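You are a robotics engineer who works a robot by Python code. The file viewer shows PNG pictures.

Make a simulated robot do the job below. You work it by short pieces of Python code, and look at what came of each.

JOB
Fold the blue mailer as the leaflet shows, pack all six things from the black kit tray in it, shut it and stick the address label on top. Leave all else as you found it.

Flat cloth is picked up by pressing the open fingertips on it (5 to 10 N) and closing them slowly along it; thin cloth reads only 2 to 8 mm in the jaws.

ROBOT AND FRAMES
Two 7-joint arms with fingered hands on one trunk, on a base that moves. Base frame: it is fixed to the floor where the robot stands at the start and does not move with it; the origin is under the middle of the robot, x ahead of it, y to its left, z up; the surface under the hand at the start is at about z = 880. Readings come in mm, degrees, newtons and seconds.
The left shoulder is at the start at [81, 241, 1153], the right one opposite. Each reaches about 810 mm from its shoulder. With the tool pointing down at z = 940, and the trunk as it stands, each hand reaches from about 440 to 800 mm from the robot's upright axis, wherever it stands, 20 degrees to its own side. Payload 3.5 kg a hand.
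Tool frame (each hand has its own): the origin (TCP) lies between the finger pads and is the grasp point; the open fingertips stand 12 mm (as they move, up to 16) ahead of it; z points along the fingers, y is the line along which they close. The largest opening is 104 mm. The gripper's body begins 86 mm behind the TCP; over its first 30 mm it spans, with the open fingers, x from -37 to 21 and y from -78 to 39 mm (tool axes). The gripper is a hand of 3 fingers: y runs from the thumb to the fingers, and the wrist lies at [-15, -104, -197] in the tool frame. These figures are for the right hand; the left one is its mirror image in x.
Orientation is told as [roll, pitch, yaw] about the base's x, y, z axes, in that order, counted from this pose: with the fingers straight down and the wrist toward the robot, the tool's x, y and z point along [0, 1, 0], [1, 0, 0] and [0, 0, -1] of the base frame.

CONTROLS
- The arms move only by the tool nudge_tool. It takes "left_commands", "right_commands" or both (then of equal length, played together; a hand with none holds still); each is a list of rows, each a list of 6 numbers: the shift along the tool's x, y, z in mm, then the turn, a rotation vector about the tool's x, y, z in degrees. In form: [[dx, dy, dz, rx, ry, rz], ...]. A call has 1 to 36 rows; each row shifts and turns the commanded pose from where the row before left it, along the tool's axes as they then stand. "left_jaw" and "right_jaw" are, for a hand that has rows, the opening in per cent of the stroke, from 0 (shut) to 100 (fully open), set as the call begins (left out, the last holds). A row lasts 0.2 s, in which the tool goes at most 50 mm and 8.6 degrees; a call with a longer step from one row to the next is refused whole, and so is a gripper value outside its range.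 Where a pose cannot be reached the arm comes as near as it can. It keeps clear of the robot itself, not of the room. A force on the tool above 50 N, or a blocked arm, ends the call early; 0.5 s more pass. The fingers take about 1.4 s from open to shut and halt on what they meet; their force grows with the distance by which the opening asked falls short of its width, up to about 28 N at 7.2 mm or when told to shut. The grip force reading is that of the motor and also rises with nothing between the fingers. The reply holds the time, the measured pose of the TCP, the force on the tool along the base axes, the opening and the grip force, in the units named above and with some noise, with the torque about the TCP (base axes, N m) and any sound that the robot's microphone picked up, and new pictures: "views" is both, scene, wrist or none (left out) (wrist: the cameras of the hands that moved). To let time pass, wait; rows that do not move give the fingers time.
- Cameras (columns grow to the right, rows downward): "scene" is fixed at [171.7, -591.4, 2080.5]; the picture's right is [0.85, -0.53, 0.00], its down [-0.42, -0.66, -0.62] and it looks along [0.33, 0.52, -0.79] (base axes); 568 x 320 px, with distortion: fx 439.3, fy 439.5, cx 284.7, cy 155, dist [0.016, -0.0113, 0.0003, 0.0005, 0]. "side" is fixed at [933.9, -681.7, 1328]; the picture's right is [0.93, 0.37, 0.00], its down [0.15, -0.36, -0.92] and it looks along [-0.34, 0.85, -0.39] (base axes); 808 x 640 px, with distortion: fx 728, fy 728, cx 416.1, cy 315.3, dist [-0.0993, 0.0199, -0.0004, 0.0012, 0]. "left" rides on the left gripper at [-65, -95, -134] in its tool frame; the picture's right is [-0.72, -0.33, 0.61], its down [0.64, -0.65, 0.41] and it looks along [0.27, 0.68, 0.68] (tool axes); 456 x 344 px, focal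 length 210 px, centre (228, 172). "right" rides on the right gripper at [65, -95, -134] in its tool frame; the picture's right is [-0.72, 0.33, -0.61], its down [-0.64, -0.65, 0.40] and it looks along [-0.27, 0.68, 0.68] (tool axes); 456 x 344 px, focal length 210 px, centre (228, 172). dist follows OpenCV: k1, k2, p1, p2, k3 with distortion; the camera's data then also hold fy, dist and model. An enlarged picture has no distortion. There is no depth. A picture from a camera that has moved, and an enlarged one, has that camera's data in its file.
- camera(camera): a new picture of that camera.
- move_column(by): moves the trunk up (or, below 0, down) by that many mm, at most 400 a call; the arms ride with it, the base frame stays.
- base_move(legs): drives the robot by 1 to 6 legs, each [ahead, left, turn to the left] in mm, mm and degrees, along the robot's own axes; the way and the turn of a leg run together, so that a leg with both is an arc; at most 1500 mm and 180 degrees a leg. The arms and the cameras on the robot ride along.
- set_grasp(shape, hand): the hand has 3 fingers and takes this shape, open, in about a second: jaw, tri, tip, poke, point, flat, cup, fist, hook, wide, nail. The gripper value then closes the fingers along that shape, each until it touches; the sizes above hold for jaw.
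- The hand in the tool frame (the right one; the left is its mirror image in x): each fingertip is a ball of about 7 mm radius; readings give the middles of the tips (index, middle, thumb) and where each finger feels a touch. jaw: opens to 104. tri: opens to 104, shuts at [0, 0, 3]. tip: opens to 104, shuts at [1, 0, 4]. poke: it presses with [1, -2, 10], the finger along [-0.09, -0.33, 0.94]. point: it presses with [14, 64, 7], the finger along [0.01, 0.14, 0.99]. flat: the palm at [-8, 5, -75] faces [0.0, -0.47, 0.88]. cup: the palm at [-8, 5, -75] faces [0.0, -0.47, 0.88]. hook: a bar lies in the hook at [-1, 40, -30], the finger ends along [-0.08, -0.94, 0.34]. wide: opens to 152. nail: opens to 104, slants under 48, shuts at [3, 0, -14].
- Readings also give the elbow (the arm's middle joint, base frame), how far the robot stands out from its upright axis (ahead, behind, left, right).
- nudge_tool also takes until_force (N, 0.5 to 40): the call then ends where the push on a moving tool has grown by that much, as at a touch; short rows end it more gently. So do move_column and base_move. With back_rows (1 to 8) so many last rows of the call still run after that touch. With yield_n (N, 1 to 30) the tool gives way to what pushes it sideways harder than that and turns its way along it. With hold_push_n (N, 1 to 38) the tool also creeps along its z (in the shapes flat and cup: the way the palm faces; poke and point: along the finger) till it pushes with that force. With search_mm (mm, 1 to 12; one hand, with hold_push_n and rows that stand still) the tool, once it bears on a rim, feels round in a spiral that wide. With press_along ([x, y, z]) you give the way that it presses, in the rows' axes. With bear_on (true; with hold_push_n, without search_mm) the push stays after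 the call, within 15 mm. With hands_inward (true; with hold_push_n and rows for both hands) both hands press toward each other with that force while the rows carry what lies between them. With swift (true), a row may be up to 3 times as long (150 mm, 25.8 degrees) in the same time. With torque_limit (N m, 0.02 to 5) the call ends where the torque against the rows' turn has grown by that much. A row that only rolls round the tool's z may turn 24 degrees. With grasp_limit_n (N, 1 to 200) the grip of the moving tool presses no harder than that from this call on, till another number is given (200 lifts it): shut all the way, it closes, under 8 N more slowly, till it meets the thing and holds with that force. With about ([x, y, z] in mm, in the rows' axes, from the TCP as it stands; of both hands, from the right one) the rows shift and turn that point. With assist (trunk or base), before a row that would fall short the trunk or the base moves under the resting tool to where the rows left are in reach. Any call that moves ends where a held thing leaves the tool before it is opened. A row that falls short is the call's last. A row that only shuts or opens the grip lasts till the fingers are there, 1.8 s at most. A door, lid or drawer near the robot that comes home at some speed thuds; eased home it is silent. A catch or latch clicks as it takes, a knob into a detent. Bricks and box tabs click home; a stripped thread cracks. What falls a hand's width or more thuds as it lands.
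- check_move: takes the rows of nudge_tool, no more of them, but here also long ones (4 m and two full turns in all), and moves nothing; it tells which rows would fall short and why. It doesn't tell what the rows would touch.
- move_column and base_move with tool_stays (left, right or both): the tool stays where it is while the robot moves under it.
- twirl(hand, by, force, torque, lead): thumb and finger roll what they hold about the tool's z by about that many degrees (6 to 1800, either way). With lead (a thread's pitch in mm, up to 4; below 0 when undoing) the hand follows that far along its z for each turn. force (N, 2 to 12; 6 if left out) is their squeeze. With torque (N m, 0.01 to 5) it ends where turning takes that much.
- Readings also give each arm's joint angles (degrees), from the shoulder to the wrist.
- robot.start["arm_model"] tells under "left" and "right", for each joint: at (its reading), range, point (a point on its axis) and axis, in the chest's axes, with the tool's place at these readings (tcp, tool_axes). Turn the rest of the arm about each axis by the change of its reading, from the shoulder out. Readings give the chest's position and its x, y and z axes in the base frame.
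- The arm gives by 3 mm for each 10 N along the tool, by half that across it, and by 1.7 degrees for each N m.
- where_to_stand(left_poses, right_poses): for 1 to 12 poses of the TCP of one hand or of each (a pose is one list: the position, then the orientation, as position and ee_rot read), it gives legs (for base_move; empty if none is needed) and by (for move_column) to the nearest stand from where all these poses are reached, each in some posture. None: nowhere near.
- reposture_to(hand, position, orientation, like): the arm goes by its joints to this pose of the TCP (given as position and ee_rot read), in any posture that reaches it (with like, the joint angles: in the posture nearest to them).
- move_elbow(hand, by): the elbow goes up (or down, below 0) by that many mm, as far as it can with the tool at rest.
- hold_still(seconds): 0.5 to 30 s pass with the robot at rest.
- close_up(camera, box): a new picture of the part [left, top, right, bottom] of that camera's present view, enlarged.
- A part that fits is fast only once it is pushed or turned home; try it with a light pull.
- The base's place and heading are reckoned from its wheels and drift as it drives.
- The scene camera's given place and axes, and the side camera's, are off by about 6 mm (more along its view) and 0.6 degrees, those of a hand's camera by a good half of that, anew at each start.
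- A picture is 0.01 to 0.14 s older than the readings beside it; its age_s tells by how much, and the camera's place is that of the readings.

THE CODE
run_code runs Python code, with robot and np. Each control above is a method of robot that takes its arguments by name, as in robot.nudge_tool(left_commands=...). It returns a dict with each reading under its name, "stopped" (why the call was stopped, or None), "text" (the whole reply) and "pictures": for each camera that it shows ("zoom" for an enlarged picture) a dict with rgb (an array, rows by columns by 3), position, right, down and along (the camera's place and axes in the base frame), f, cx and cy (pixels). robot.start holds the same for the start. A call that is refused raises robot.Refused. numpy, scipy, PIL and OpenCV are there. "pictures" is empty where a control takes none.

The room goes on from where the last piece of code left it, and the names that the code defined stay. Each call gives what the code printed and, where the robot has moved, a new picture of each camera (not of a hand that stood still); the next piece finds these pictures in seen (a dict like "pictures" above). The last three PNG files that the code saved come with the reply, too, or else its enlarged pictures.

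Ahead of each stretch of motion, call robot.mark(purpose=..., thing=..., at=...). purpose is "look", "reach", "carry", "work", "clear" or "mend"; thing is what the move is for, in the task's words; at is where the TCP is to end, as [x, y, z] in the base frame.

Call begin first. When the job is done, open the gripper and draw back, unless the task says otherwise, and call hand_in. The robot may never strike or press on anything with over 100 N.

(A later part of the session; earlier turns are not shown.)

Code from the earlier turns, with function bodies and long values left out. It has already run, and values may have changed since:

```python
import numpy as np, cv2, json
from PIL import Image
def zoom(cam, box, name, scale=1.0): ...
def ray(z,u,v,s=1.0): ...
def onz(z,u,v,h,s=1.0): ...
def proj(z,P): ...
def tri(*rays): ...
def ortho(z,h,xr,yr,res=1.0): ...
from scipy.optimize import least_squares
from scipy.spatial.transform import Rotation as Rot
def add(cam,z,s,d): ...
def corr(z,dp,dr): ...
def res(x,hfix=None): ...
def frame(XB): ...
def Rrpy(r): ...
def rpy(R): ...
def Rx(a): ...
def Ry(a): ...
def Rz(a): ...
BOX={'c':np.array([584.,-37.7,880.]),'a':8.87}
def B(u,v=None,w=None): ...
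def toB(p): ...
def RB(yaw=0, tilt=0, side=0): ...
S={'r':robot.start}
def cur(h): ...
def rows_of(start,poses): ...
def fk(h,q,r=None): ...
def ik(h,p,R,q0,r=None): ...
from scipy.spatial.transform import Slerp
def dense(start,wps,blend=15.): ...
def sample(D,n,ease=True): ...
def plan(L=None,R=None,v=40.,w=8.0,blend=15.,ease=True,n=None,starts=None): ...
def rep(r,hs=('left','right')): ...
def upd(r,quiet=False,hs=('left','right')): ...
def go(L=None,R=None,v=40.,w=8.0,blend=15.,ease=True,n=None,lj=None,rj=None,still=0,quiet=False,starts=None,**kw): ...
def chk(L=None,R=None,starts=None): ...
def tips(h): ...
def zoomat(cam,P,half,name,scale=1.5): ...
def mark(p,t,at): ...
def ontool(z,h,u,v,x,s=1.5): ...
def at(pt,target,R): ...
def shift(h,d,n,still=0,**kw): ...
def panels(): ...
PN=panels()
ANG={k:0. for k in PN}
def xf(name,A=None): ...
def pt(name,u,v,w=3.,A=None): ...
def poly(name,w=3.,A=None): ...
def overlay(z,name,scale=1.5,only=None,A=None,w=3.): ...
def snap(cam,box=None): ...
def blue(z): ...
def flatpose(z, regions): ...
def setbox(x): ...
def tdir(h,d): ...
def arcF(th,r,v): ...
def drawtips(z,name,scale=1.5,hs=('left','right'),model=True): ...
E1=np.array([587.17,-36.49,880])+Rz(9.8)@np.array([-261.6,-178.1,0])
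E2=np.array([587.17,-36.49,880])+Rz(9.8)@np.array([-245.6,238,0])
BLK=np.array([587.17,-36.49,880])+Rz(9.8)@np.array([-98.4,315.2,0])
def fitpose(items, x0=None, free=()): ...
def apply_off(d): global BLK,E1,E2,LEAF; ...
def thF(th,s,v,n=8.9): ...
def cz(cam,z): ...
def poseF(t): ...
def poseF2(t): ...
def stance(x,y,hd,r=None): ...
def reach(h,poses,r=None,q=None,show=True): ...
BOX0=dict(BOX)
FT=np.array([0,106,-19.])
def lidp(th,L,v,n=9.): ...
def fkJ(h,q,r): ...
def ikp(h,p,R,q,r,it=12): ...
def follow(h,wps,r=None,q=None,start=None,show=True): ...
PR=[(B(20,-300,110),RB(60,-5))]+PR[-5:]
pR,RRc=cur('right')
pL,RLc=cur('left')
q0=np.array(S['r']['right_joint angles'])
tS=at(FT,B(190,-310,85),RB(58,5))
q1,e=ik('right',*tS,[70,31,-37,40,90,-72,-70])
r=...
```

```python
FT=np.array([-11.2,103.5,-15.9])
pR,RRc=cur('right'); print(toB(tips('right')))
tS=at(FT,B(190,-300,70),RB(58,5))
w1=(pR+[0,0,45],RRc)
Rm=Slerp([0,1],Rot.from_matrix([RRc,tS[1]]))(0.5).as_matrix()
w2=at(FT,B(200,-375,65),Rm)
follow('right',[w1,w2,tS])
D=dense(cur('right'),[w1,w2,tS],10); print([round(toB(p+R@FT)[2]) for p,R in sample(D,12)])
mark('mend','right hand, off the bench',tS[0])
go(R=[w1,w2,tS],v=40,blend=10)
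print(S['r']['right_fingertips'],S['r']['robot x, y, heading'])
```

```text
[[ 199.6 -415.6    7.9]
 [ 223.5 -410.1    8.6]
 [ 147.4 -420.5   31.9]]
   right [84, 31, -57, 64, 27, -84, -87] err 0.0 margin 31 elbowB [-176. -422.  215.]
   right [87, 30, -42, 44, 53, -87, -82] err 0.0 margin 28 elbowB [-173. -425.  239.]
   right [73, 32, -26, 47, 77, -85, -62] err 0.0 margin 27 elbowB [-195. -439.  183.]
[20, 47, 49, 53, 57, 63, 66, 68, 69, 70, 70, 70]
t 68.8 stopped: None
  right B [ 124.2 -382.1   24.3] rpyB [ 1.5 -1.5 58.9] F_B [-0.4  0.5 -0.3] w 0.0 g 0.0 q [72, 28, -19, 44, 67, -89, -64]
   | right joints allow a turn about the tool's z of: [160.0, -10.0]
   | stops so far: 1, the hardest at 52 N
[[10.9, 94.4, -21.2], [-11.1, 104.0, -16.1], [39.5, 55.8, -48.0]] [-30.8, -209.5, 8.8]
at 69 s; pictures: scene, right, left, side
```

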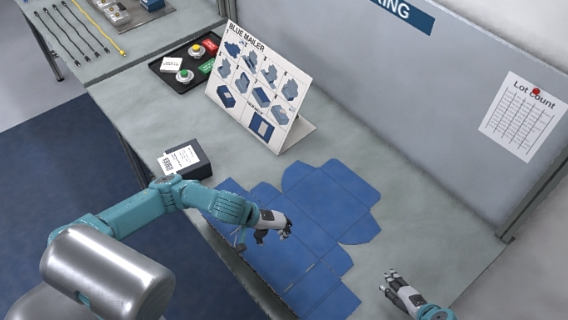

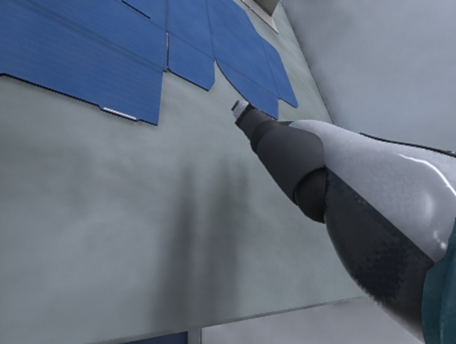

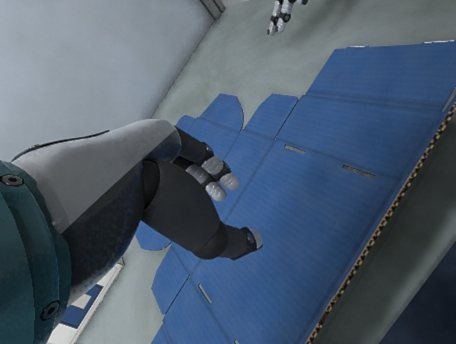

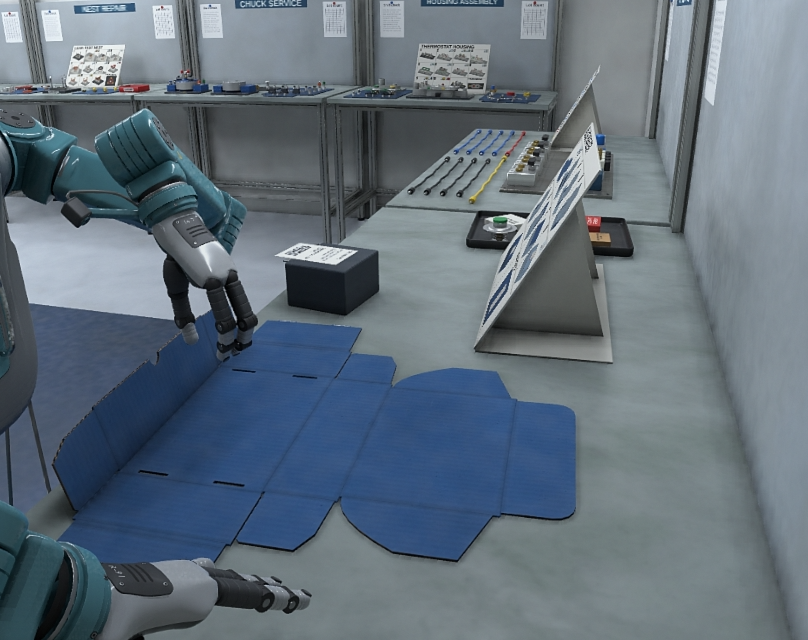

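```python
def edgefit(zs,names,free=(),x0=None,fixpose=False,hide=None,verbose=True,rng=(6,3,2)):
    # fit box pose (and hinge angles) to blue/non-blue edges along the outlines of the named panels
    from scipy.ndimage import map_coordinates
    x=np.r_[BOX['c'][:2],BOX['a'],[ANG[k] for k in free]]
    smp=[]
    for n in names:
        pl=np.array(PN[n][3],float)
        for a,b in zip(pl,np.roll(pl,-1,0)):
            L=np.linalg.norm(b-a)
            if L<12: continue
            for t in np.arange(4,L-3,4.): smp.append((n,a+(b-a)*t/L,(b-a)/L))
    def P3(x,off=0.):
        A=dict(ANG); A.update(dict(zip(free,x[3:]))); T={n:xf(n,A) for n in names}
        return np.array([x[0],x[1],880.])+np.array([T[n][0]@np.r_[p+off*d,2.]+T[n][1] for n,p,d in smp])@Rz(x[2]).T
    ims=[cv2.GaussianBlur(blue(z),(0,0),0.8) for z in zs]
    for rg in rng:
        M=[]
        for z,im in zip(zs,ims):
            P=P3(x); uv=proj(z,P); t=proj(z,P3(x,1.))-uv; dep=(P-z['position'])@z['along']; k=z['f']/np.maximum(dep,1)
            n=np.stack([-t[:,1],t[:,0]],1); n/=np.linalg.norm(n,axis=1)[:,None]+1e-9
            s=np.linspace(-1,1,41)[None]*(rg*k[:,None]+2); Q=uv[:,None]+s[...,None]*n[:,None]
            val=map_coordinates(im,[Q[...,1],Q[...,0]],order=1,cval=np.nan)
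            a=val[:,:3].mean(1); b=val[:,-3:].mean(1); ok=(np.abs(a-b)>0.6)&(dep>30)&np.isfinite(val).all(1)
            fr=((val-b[:,None])/((a-b)[:,None]+1e-9)).mean(1); e=uv+n*((2*fr-1)*s[:,-1])[:,None]
            M.append((z,ok,e,n,k))
        def f(y):
            y=np.r_[x[:3],y] if fixpose else y; P=P3(y)
            return np.concatenate([(((proj(z,P)-e)*n).sum(1)/k)[ok] for z,ok,e,n,k in M])
        s_=least_squares(f,x[3:] if fixpose else x,loss='cauchy',f_scale=1.0); x=np.r_[x[:3],s_.x] if fixpose else s_.x
    if verbose: print('fit',np.round(x,2).tolist(),'n',len(s_.fun),'med %.2f'%np.median(np.abs(s_.fun)))
    return x
FL=['iR','wR','tuck','eBR','wL','iL','eBL']
xs=edgefit([snap('side')],FL); xc=edgefit([snap('scene',[200,150,400,320])],FL)
xl=edgefit([snap('left')],['iR','wR','eBR']); xr=edgefit([snap('right')],['iR','wR','eBR'])
drawtips(snap('side',[140,280,280,390]),'a.png',model=False)
drawtips(snap('side',[200,540,340,640]),'b.png',model=False)
```

```text
fit [461.53, -79.43, 10.78] n 292 med 0.90
fit [463.06, -79.4, 10.96] n 291 med 0.80
fit [467.23, -82.8, 10.48] n 119 med 0.57
fit [465.06, -84.8, 10.45] n 106 med 0.33
at 69 s; pictures: a.png, b.png
```

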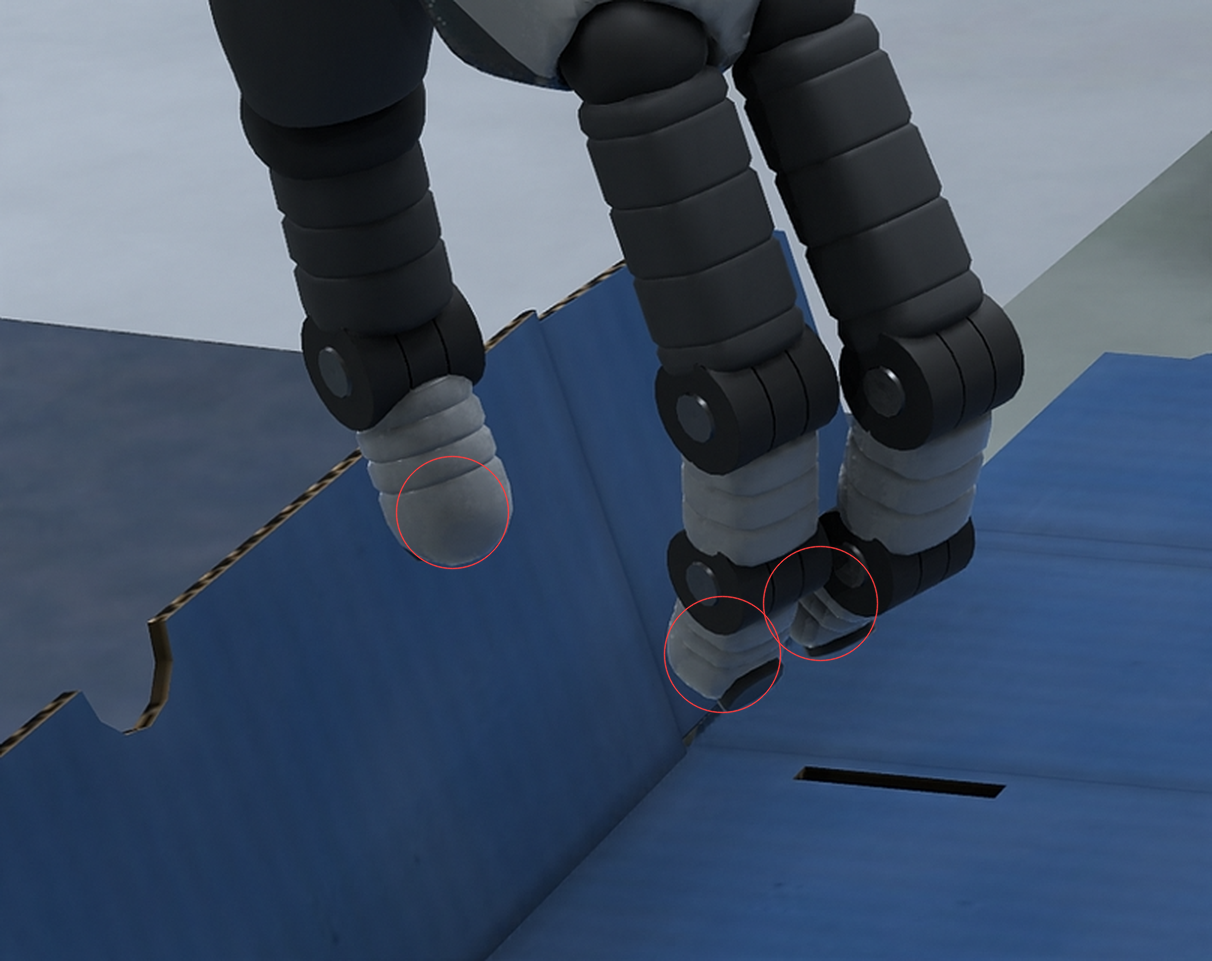

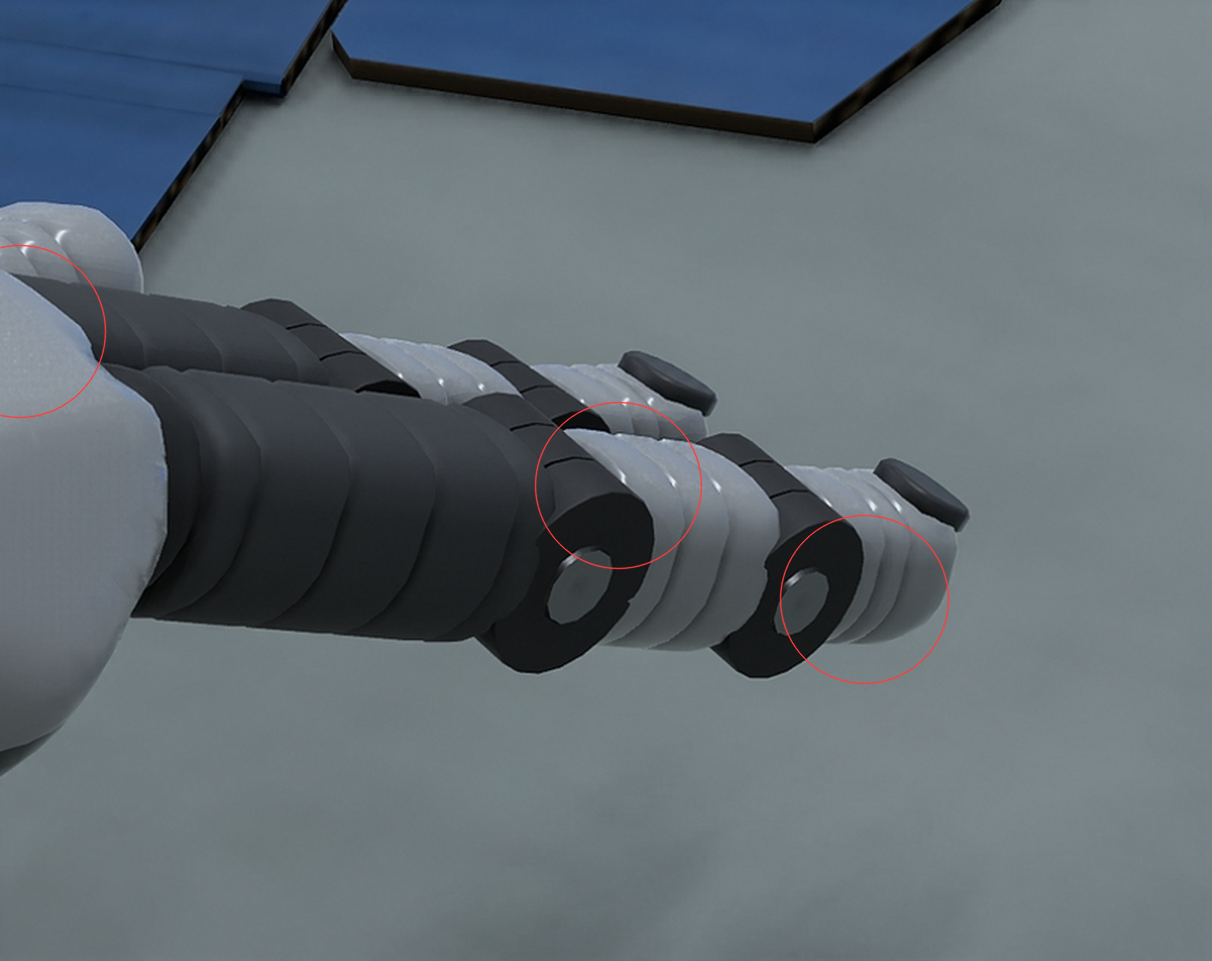

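```python
setbox([462.2,-79.4,10.65]); apply_off([2.5,-4.0,0]); ANG['front']=77
Rp=RB(0,2); g=B(-96,-98,60)
wL=[(B(-92,-95,108),Rp),(g,Rp)]
follow('left',wL)
mark('reach','blue mailer, front wall',g)
go(L=wL,v=35,blend=8,quiet=True)
def grip(h,jaw,n=1,**kw):
    r=upd(robot.nudge_tool(**{h+'_commands':[[0.]*6]*n,h+'_jaw':jaw},**kw),hs=[h]); print(r[h+'_fingertips']); return r
grip('left',0,grasp_limit_n=18)
drawtips(snap('side',[20,330,260,520]),'a.png')
```

```text
box [462.2, -79.4, 10.65]
   left [108, 4, -91, 115, 61, -101, 111] err 0.0 margin 11 elbowB [-121.  187.  318.]
   left [104, 3, -98, 116, 56, -98, 115] err 0.0 margin 17 elbowB [-119.  179.  295.]
t 72.5 stopped: None
  left B [-95.6 -97.8  59.9] rpyB [ 0.1 -2.  -0. ] F_B [ 0.2  0.2 -0.6] w 0.0 g 18.3 q [93, 3, -90, 116, 48, -107, 107]
   | left_mean force: [0.22, 0.11, 0.12]
   | left_touch: [[-6.3, 2.0, 4.7], [11.6, 1.6, 4.4], [-0.1, -1.5, 1.3]]
   | right_mean force: [-0.06, 0.13, 0.14]
   | left joints allow a turn about the tool's z of: [250.0, -80.0]
   | stops so far: 1, the hardest at 52 N
[[-6.2, 7.5, 4.8], [11.4, 8.3, 3.9], [-0.6, -6.5, 2.9]]
at 73 s; pictures: scene, left, side, a.png
```

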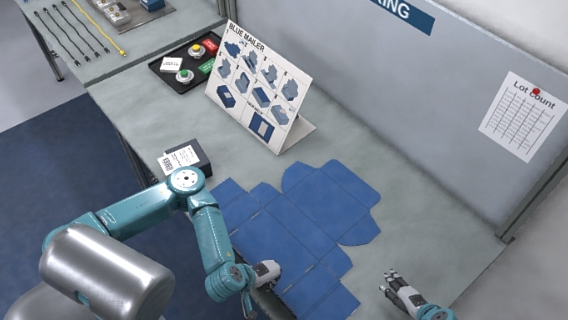

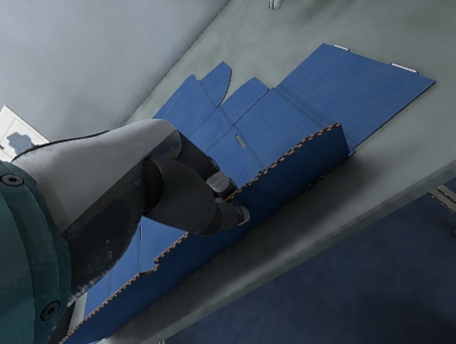

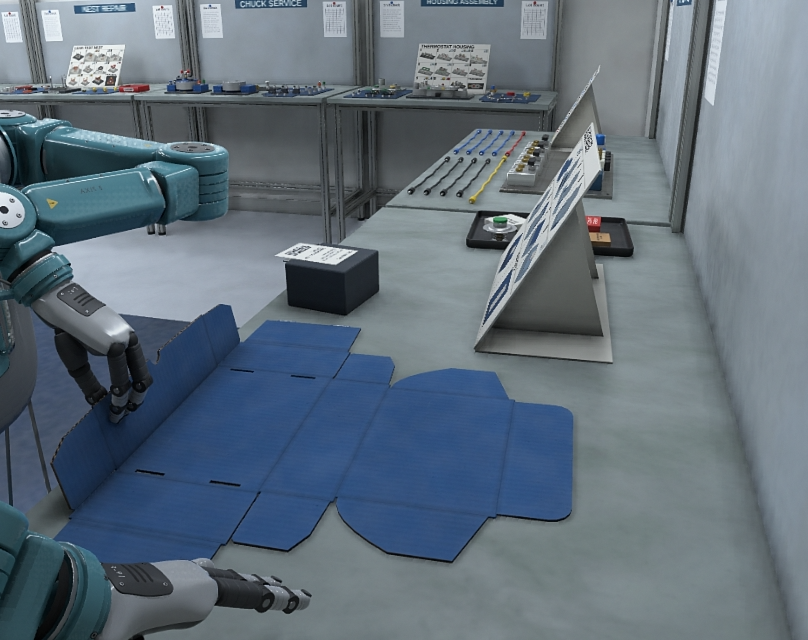

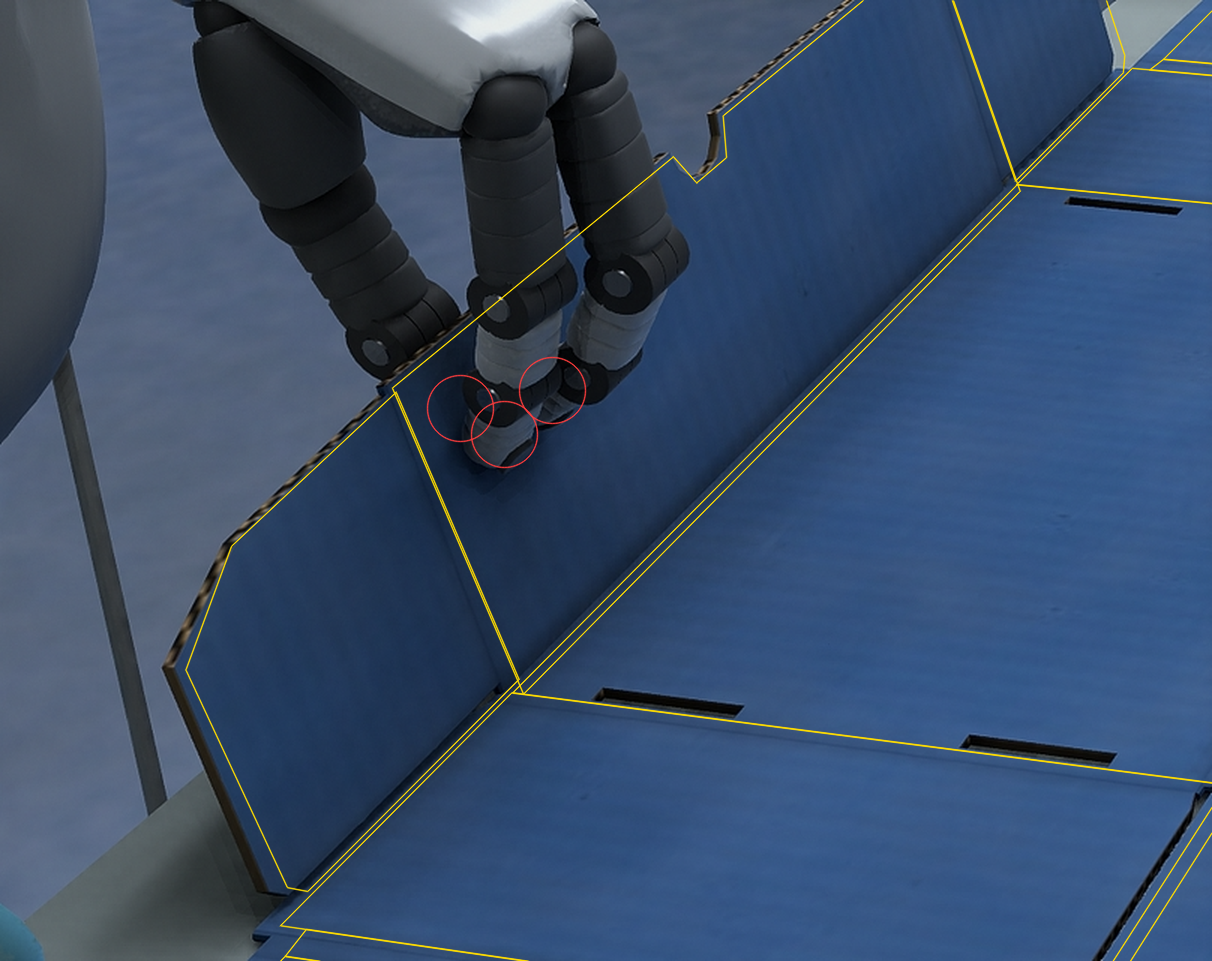

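```python
pL,RLc=cur('left'); Rb=Rz(BOX['a'])
t1=(pL+Rb@np.array([0,-5,14]),RLc); t2=(pL+Rb@np.array([4,-50,40]),Rz(-2.5)@RLc)
follow('left',[t1,t2])
mark('carry','blue mailer',t2[0])
go(L=[t1,t2],v=16,blend=5,still=2)
zs_=snap('side',[0,330,560,640]); Image.fromarray(zs_['rgb']).resize((1212,961)).save('a.png')
zc_=snap('scene',[220,150,420,320]); Image.fromarray(zc_['rgb']).resize((1136,638)).save('b.png')
zr_=snap('right'); Image.fromarray(zr_['rgb']).resize((1140,860)).save('c.png')
```

```text
left [100, 2, -92, 114, 53, -104, 110] err 0.0 margin 11 elbowB [-120.  178.  274.]
   left [107, -5, -92, 105, 59, -98, 107] err 0.0 margin 14 elbowB [-127.  141.  311.]
t 74.7 stopped: None
  left B [ -91.7 -148.1   99.6] rpyB [ 0.1 -1.9 -2.5] F_B [-0.6 -0.3 -0.3] w 0.0 g 18.2 q [103, -5, -89, 105, 56, -102, 106]
   | left_mean force: [0.4, -0.2, -0.54]
   | left_touch: [[-3.4, 2.5, 4.3], [10.1, 2.1, 3.2], [0.9, -0.7, 2.6]]
   | right_mean force: [-0.44, 0.37, 0.03]
   | left joints allow a turn about the tool's z of: [180.0, -60.0]
   | stops so far: 1, the hardest at 52 N
at 75 s; pictures: scene, left, side, a.png, b.png, c.png
```

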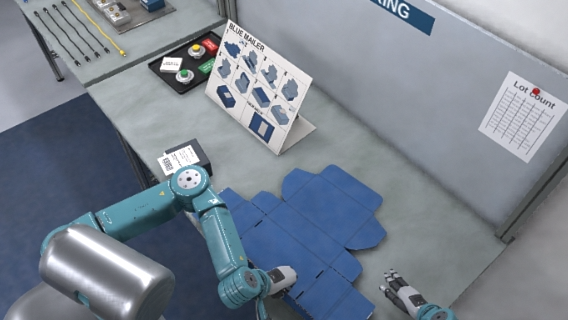

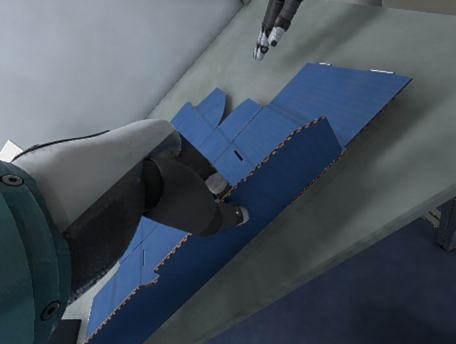

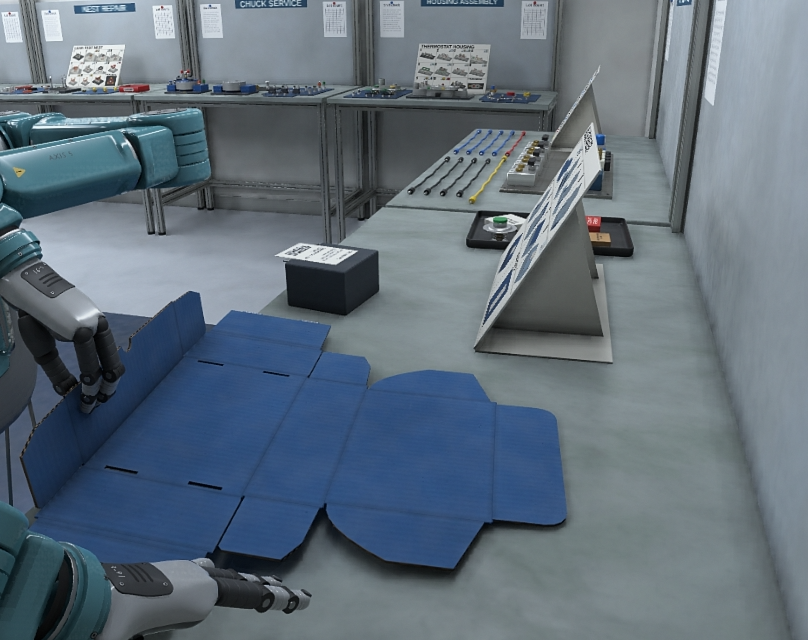

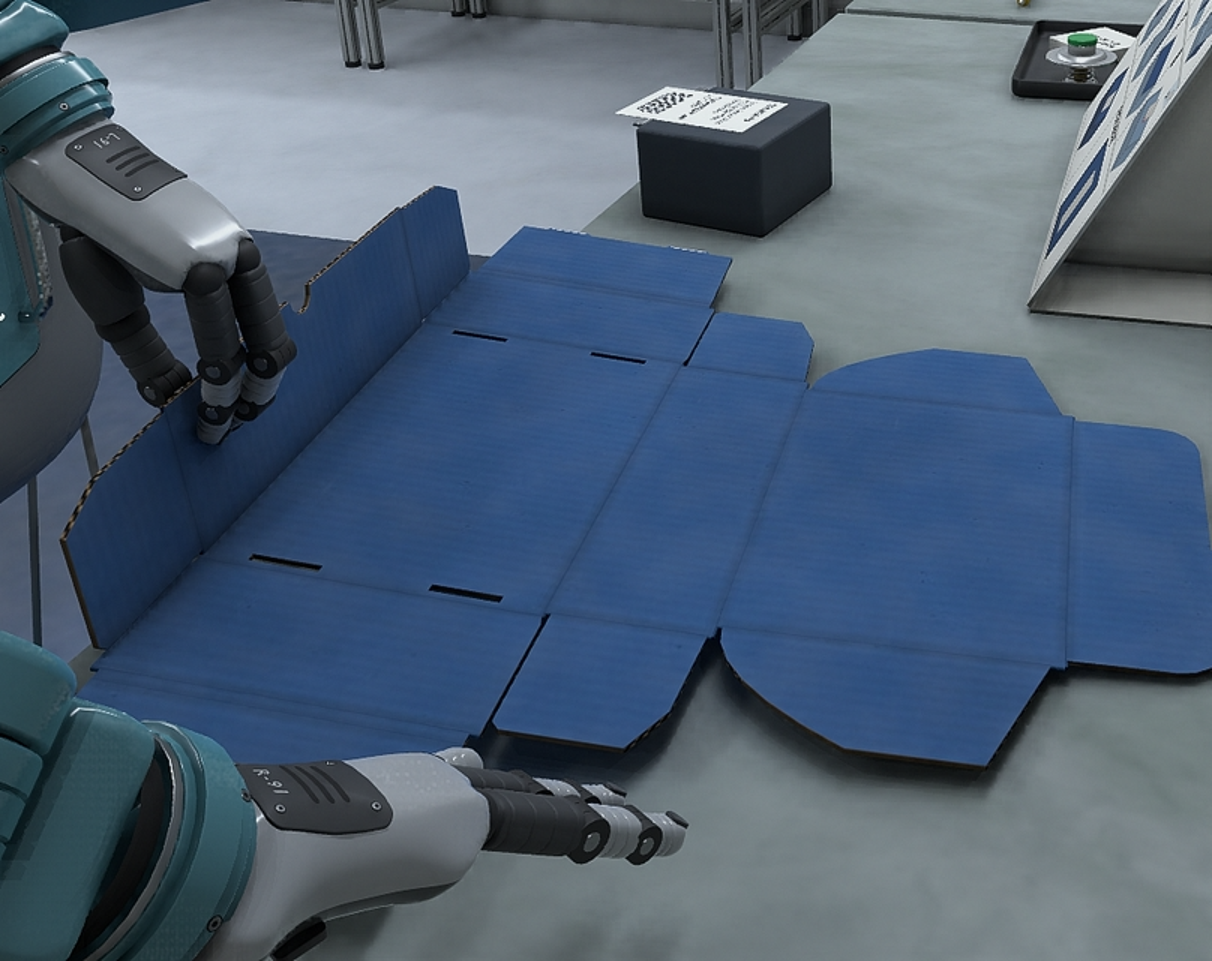

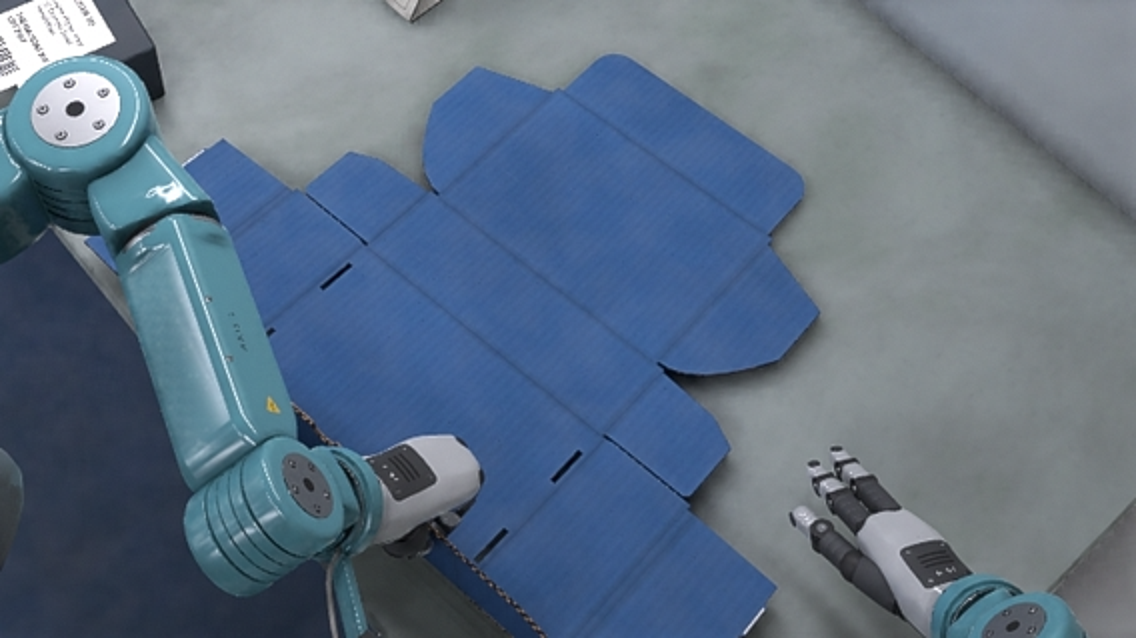

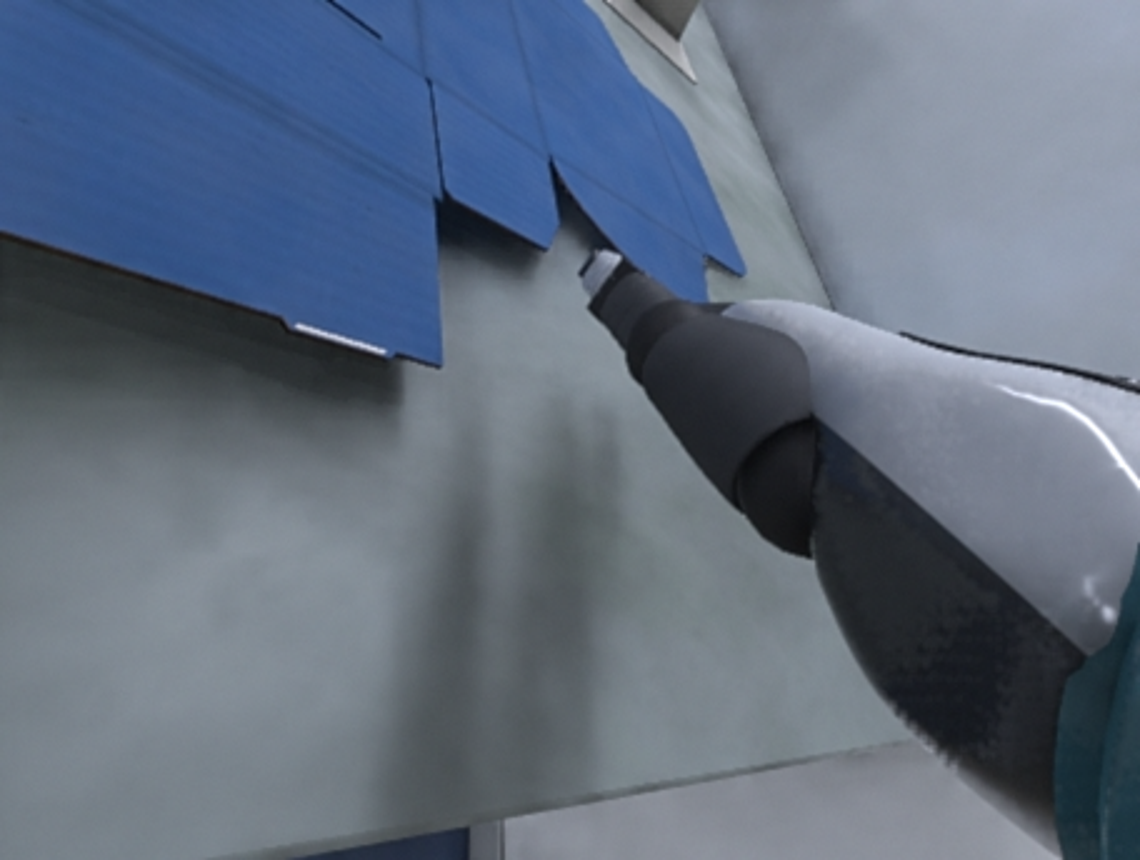

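```python
W={}
for k,a,b in(('wRa',(843,750),(780,361)),('wRb',(990,766),(820,314)),('lhR',(720,630),(660,364)),('eBRb',(624,748),(729,452)),('wLa',(935,349),(433,104)),('wLb',(1026,358),(477,67)),('bBR',(548,616),(605,436)),('bBL',(686,365),(366,243)),('iLB',(732,257),(222,139))):
    X,e=tri(ray(zs_,*a,1.5),ray(zc_,*b,2)); W[k]=X; print(k,X,toB(X),e)
X,e=tri(ray(zr_,441,366,2.5),ray(zc_,776,586,2)); W['iRB']=X; print(toB(X),e)
X,e=tri(ray(zr_,547,249,2.5),ray(zc_,729,452,2)); print('eBRb',toB(X),e)
d=W['bBL']-W['bBR']; a=np.degrees(np.arctan2(-d[0],d[1])); c=(W['bBL']+W['bBR'])/2-Rz(a)@np.array([82.5,0,0]); setbox([c[0],c[1],a])
for k in W: print(k,toB(W[k]))
print(toB(tips('right')))
```

```text
wRa [ 728.2 -247.8  894.8] [ 228.6 -210.3   14.8] [0.0, 0.0]
wRb [ 785.1 -230.7  890.5] [ 287.7 -204.    10.5] [1.0, 1.0]
lhR [ 645.7 -200.5  897.2] [ 156.3 -148.5   17.2] [0.1, 0.1]
eBRb [ 646.5 -285.3  898.1] [ 141.3 -232.    18.1] [1.5, 1.5]
wLa [631.3 108.6 890.3] [199.2 157.9  10.3] [0.3, 0.3]
wLb [687.4 123.3 887.8] [257.  162.    7.8] [0.2, 0.2]
bBR [ 572.2 -227.6  902.9] [  79.  -161.6   22.9] [0.2, 0.2]
bBL [506.   13.6 900.6] [58.5 87.7 20.6] [0.0, 0.0]
iLB [454.6 167.6 900.8] [ 36.5 248.6  20.8] [0.7, 0.7]
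[  83.4 -323.2   24.5] [1.4, 1.4]
eBRb [ 139.5 -233.3   19.5] [0.1, 0.1]
box [459.56, -128.87, 15.35]
wRa [ 227.6 -185.8   14.8]
wRb [ 287.  -184.4   10.5]
lhR [ 160.6 -118.3   17.2]
eBRb [ 138.8 -200.3   18.1]
wLa [228.5 183.5  10.3]
wLb [286.4 182.9   7.8]
bBR [  82.5 -125.1   22.9]
bBL [ 82.5 125.1  20.6]
iLB [ 73.7 287.2  20.8]
iRB [  73.7 -286.5   24.5]
[[ 152.1 -262.6   48.8]
 [ 176.1 -267.9   42.7]
 [ 106.9 -277.8   74.6]]
at 75 s; pictures: none, as the robot has not moved
```

```python
pL,RLc=cur('left')
t2=(pL+[0,0,24],Rz(-7)@RLc)
tR=at(FT,B(215,-250,12),RB(55,10))
follow('left',[t2]); follow('right',[tR])
mark('reach','blue mailer, lid wing',tR[0])
go(L=[t2],R=[tR],v=16,w=2.5,still=1)
zs_=snap('side',[0,330,560,640]); Image.fromarray(zs_['rgb']).resize((1212,961)).save('a.png')
zc_=snap('scene',[220,150,420,320]); Image.fromarray(zc_['rgb']).resize((1136,638)).save('b.png')
```

```text
left [106, -2, -87, 107, 58, -98, 98] err 0.0 margin 17 elbowB [-95. 207. 309.]
   right [82, 20, -16, 11, 68, -76, -87] err 7.4 margin 9 elbowB [-175. -323.  213.]
t 76.3 stopped: None
  left B [-85.7 -96.8 121.1] rpyB [  0.1  -2.  -13.5] F_B [ 0.9 -0.2 -1.1] w 0.0 g 18.0 q [109, -2, -90, 107, 61, -96, 101]
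  right B [ 139.8 -327.3  -11. ] rpyB [ 0.4 -8.2 54.4] F_B [ 0.  -0.2 -0.5] w 0.0 g 0.1 q [83, 20, -20, 11, 70, -78, -84]
   | left_touch: [[-5.1, 3.2, 3.9], [10.9, 2.2, 2.8], [0.3, -1.2, 2.9]]
   | right hand out of reach, approached as far as the arm can: row 5 (row 5: the arm is stretched; short by 11.0 mm and 1.0 degrees)
   | left joints allow a turn about the tool's z of: [180.0, -70.0]
   | right joints allow a turn about the tool's z of: [0.0, 0.0]
   | stops so far: 1, the hardest at 52 N
at 76 s; pictures: scene, right, left, side, a.png, b.png
```

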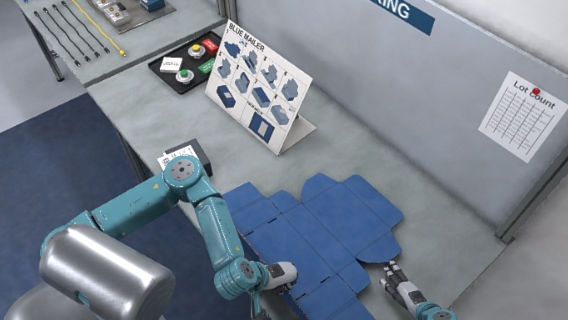

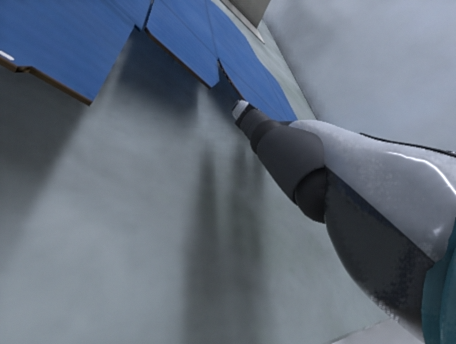

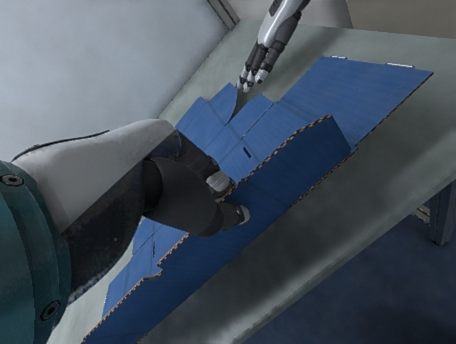

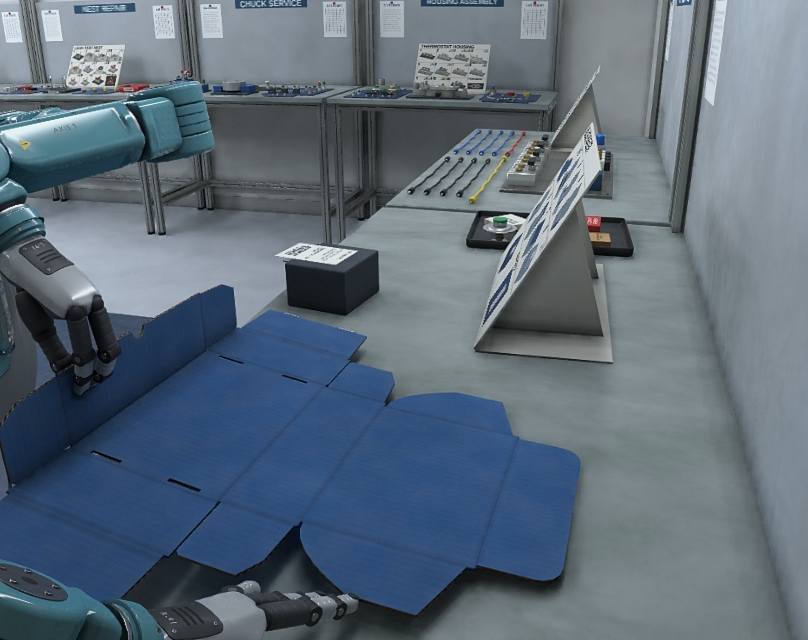

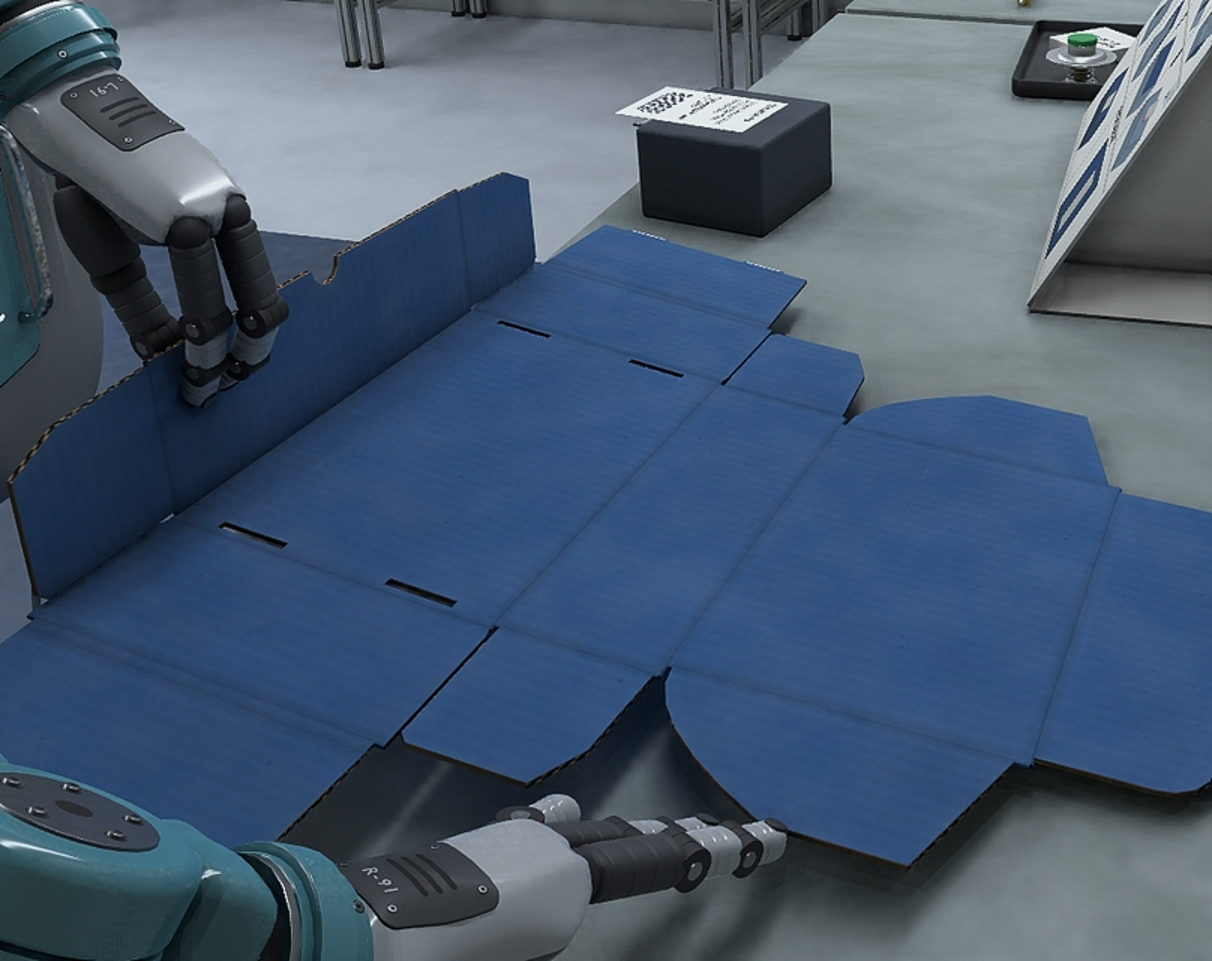

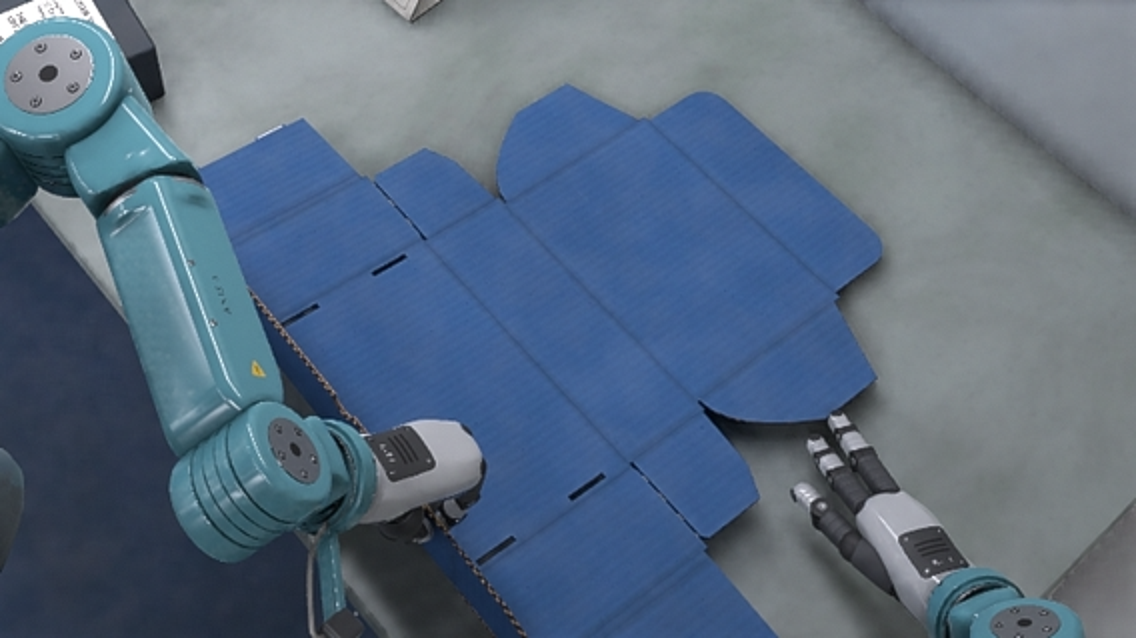

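```python
W={}
for k,a,b in(('wRb',(908,864),(877,379)),('lhR',(668,668),(701,400)),('eBRb',(527,782),(759,497)),('wLa',(991,396),(518,110)),('wLb',(1087,417),(568,85)),('bBR',(497,627),(632,464)),('bBL',(723,384),(426,238)),('iLB',(806,281),(302,119)),('lfR',(1030,765),(836,297))):
    X,e=tri(ray(zs_,*a,1.5),ray(zc_,*b,2)); W[k]=X
d=W['bBL']-W['bBR']; a=np.degrees(np.arctan2(-d[0],d[1])); c=(W['bBL']+W['bBR'])/2-Rz(a)@np.array([82.5,0,0]); setbox([c[0],c[1],a])
for k in W: print(k,toB(W[k]))
print(toB(tips('right')), toB(cur('left')[0]), toB(E1),toB(E2),toB(BLK))
for hd,tl in((60,10),(66,10),(72,10)):
    print(hd); follow('right',[at(FT,B(222,-160,10),RB(hd,tl)),at(FT,lidp(45,140,-158,16),RB(hd+8,20)),at(FT,lidp(90,140,-155),RB(hd+12,20)),at(FT,lidp(140,140,-155),RB(hd+12,15))])
```

```text
box [476.65, -145.15, 5.46]
wRb [ 285.5 -184.8   23.3]
lhR [ 160.5 -117.5   31.8]
eBRb [ 139.9 -199.5   36.5]
wLa [229.3 183.5  14.7]
wLb [286.1 181.3   9.6]
bBR [  82.5 -124.3   39.8]
bBL [ 82.5 124.3  29.8]
iLB [ 73.3 287.5  22.3]
lfR [ 316.2 -114.    16. ]
[[ 208.  -195.2   23.5]
 [ 233.4 -193.2   24.8]
 [ 164.2 -220.1   44.7]] [-83.3 -92.2 121.1] [-127.3 -106.2    0. ] [-142.9  309.9    0. ] [ -1.9 398.    0. ]
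60
   right [63, 24, -18, 49, 70, -76, -62] err 0.0 margin 39 elbowB [-172. -353.  130.]
   right [64, 27, -13, 53, 80, -84, -67] err 0.0 margin 31 elbowB [-174. -369.  138.]
   right [50, 38, -9, 87, 90, -88, -48] err 0.0 margin 27 elbowB [-231. -424.  110.]
   right [25, 48, 1, 115, 93, -83, -39] err 0.0 margin 28 elbowB [-325. -471.   87.]
66
   right [72, 21, -18, 31, 71, -78, -76] err 0.0 margin 29 elbowB [-147. -337.  168.]
   right [74, 24, -15, 34, 80, -88, -80] err 0.0 margin 27 elbowB [-149. -352.  178.]
   right [56, 37, -12, 78, 93, -92, -56] err 0.0 margin 23 elbowB [-213. -417.  124.]
   right [30, 48, -3, 109, 96, -86, -46] err 0.0 margin 24 elbowB [-307. -469.   95.]
72
   right [81, 18, -19, 13, 71, -78, -89] err 10.6 margin 11 elbowB [-127. -317.  219.]
   right [85, 20, -16, 13, 77, -90, -94] err 10.2 margin 11 elbowB [-128. -331.  237.]
   right [62, 35, -16, 68, 94, -97, -64] err 0.0 margin 18 elbowB [-193. -406.  142.]
   right [37, 48, -8, 102, 100, -89, -53] err 0.0 margin 20 elbowB [-288. -466.  104.]
at 76 s; pictures: none, as the robot has not moved
```

```python
Rw=RB(58,10)
wR=[at(FT,B(238,-197,11),RB(62,10)),at(FT,B(248,-160,10),Rw)]
follow('right',wR)
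mark('reach','blue mailer, lid wing',wR[-1][0])
go(R=wR,v=14,blend=5)
print(toB(tips('right')))
pL,RLc=cur('left')
mark('carry','blue mailer',B(-91,-92,61))
go(L=[(B(-91,-92,62),Rz(2)@RLc)],v=18,still=1)
zs_=snap('side',[0,330,560,640]); drawtips(zs_,'a.png')
zc_=snap('scene',[220,150,420,320]); drawtips(zc_,'b.png',2)
```

```text
right [80, 21, -18, 14, 71, -75, -83] err 0.1 margin 12 elbowB [-135. -335.  205.]
   right [70, 21, -19, 37, 69, -72, -66] err 0.0 margin 35 elbowB [-153. -337.  155.]
t 78.1 stopped: None
  right B [ 183.9 -239.6  -22.6] rpyB [ -0.2 -10.1  58. ] F_B [-0.8  0.7  0.7] w 0.0 g 0.1 q [69, 21, -19, 39, 69, -73, -65]
   | left_touch: [[-3.9, 2.4, 3.7], [10.7, 1.1, 3.1], [0.3, -0.9, 3.0]]
   | right joints allow a turn about the tool's z of: [140.0, 0.0]
   | stops so far: 1, the hardest at 52 N
[[ 221.6 -158.8   14.8]
 [ 245.2 -160.7   10.1]
 [ 174.8 -179.2   34.3]]
t 79.8 stopped: None
  left B [-90.4 -91.3  62.9] rpyB [ 0.1 -2.3 -2. ] F_B [0.9 0.4 0.2] w 0.0 g 17.9 q [101, -3, -94, 108, 52, -97, 106]
   | left_touch: [[-4.2, 3.2, 4.2], [10.8, 0.7, 3.7], [1.2, -1.1, 2.5]]
   | right_touch: [[12.9, 96.5, -39.6], -, -]
   | left joints allow a turn about the tool's z of: [180.0, -60.0]
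   | stops so far: 1, the hardest at 52 N
at 80 s; pictures: scene, right, left, side, a.png, b.png
```

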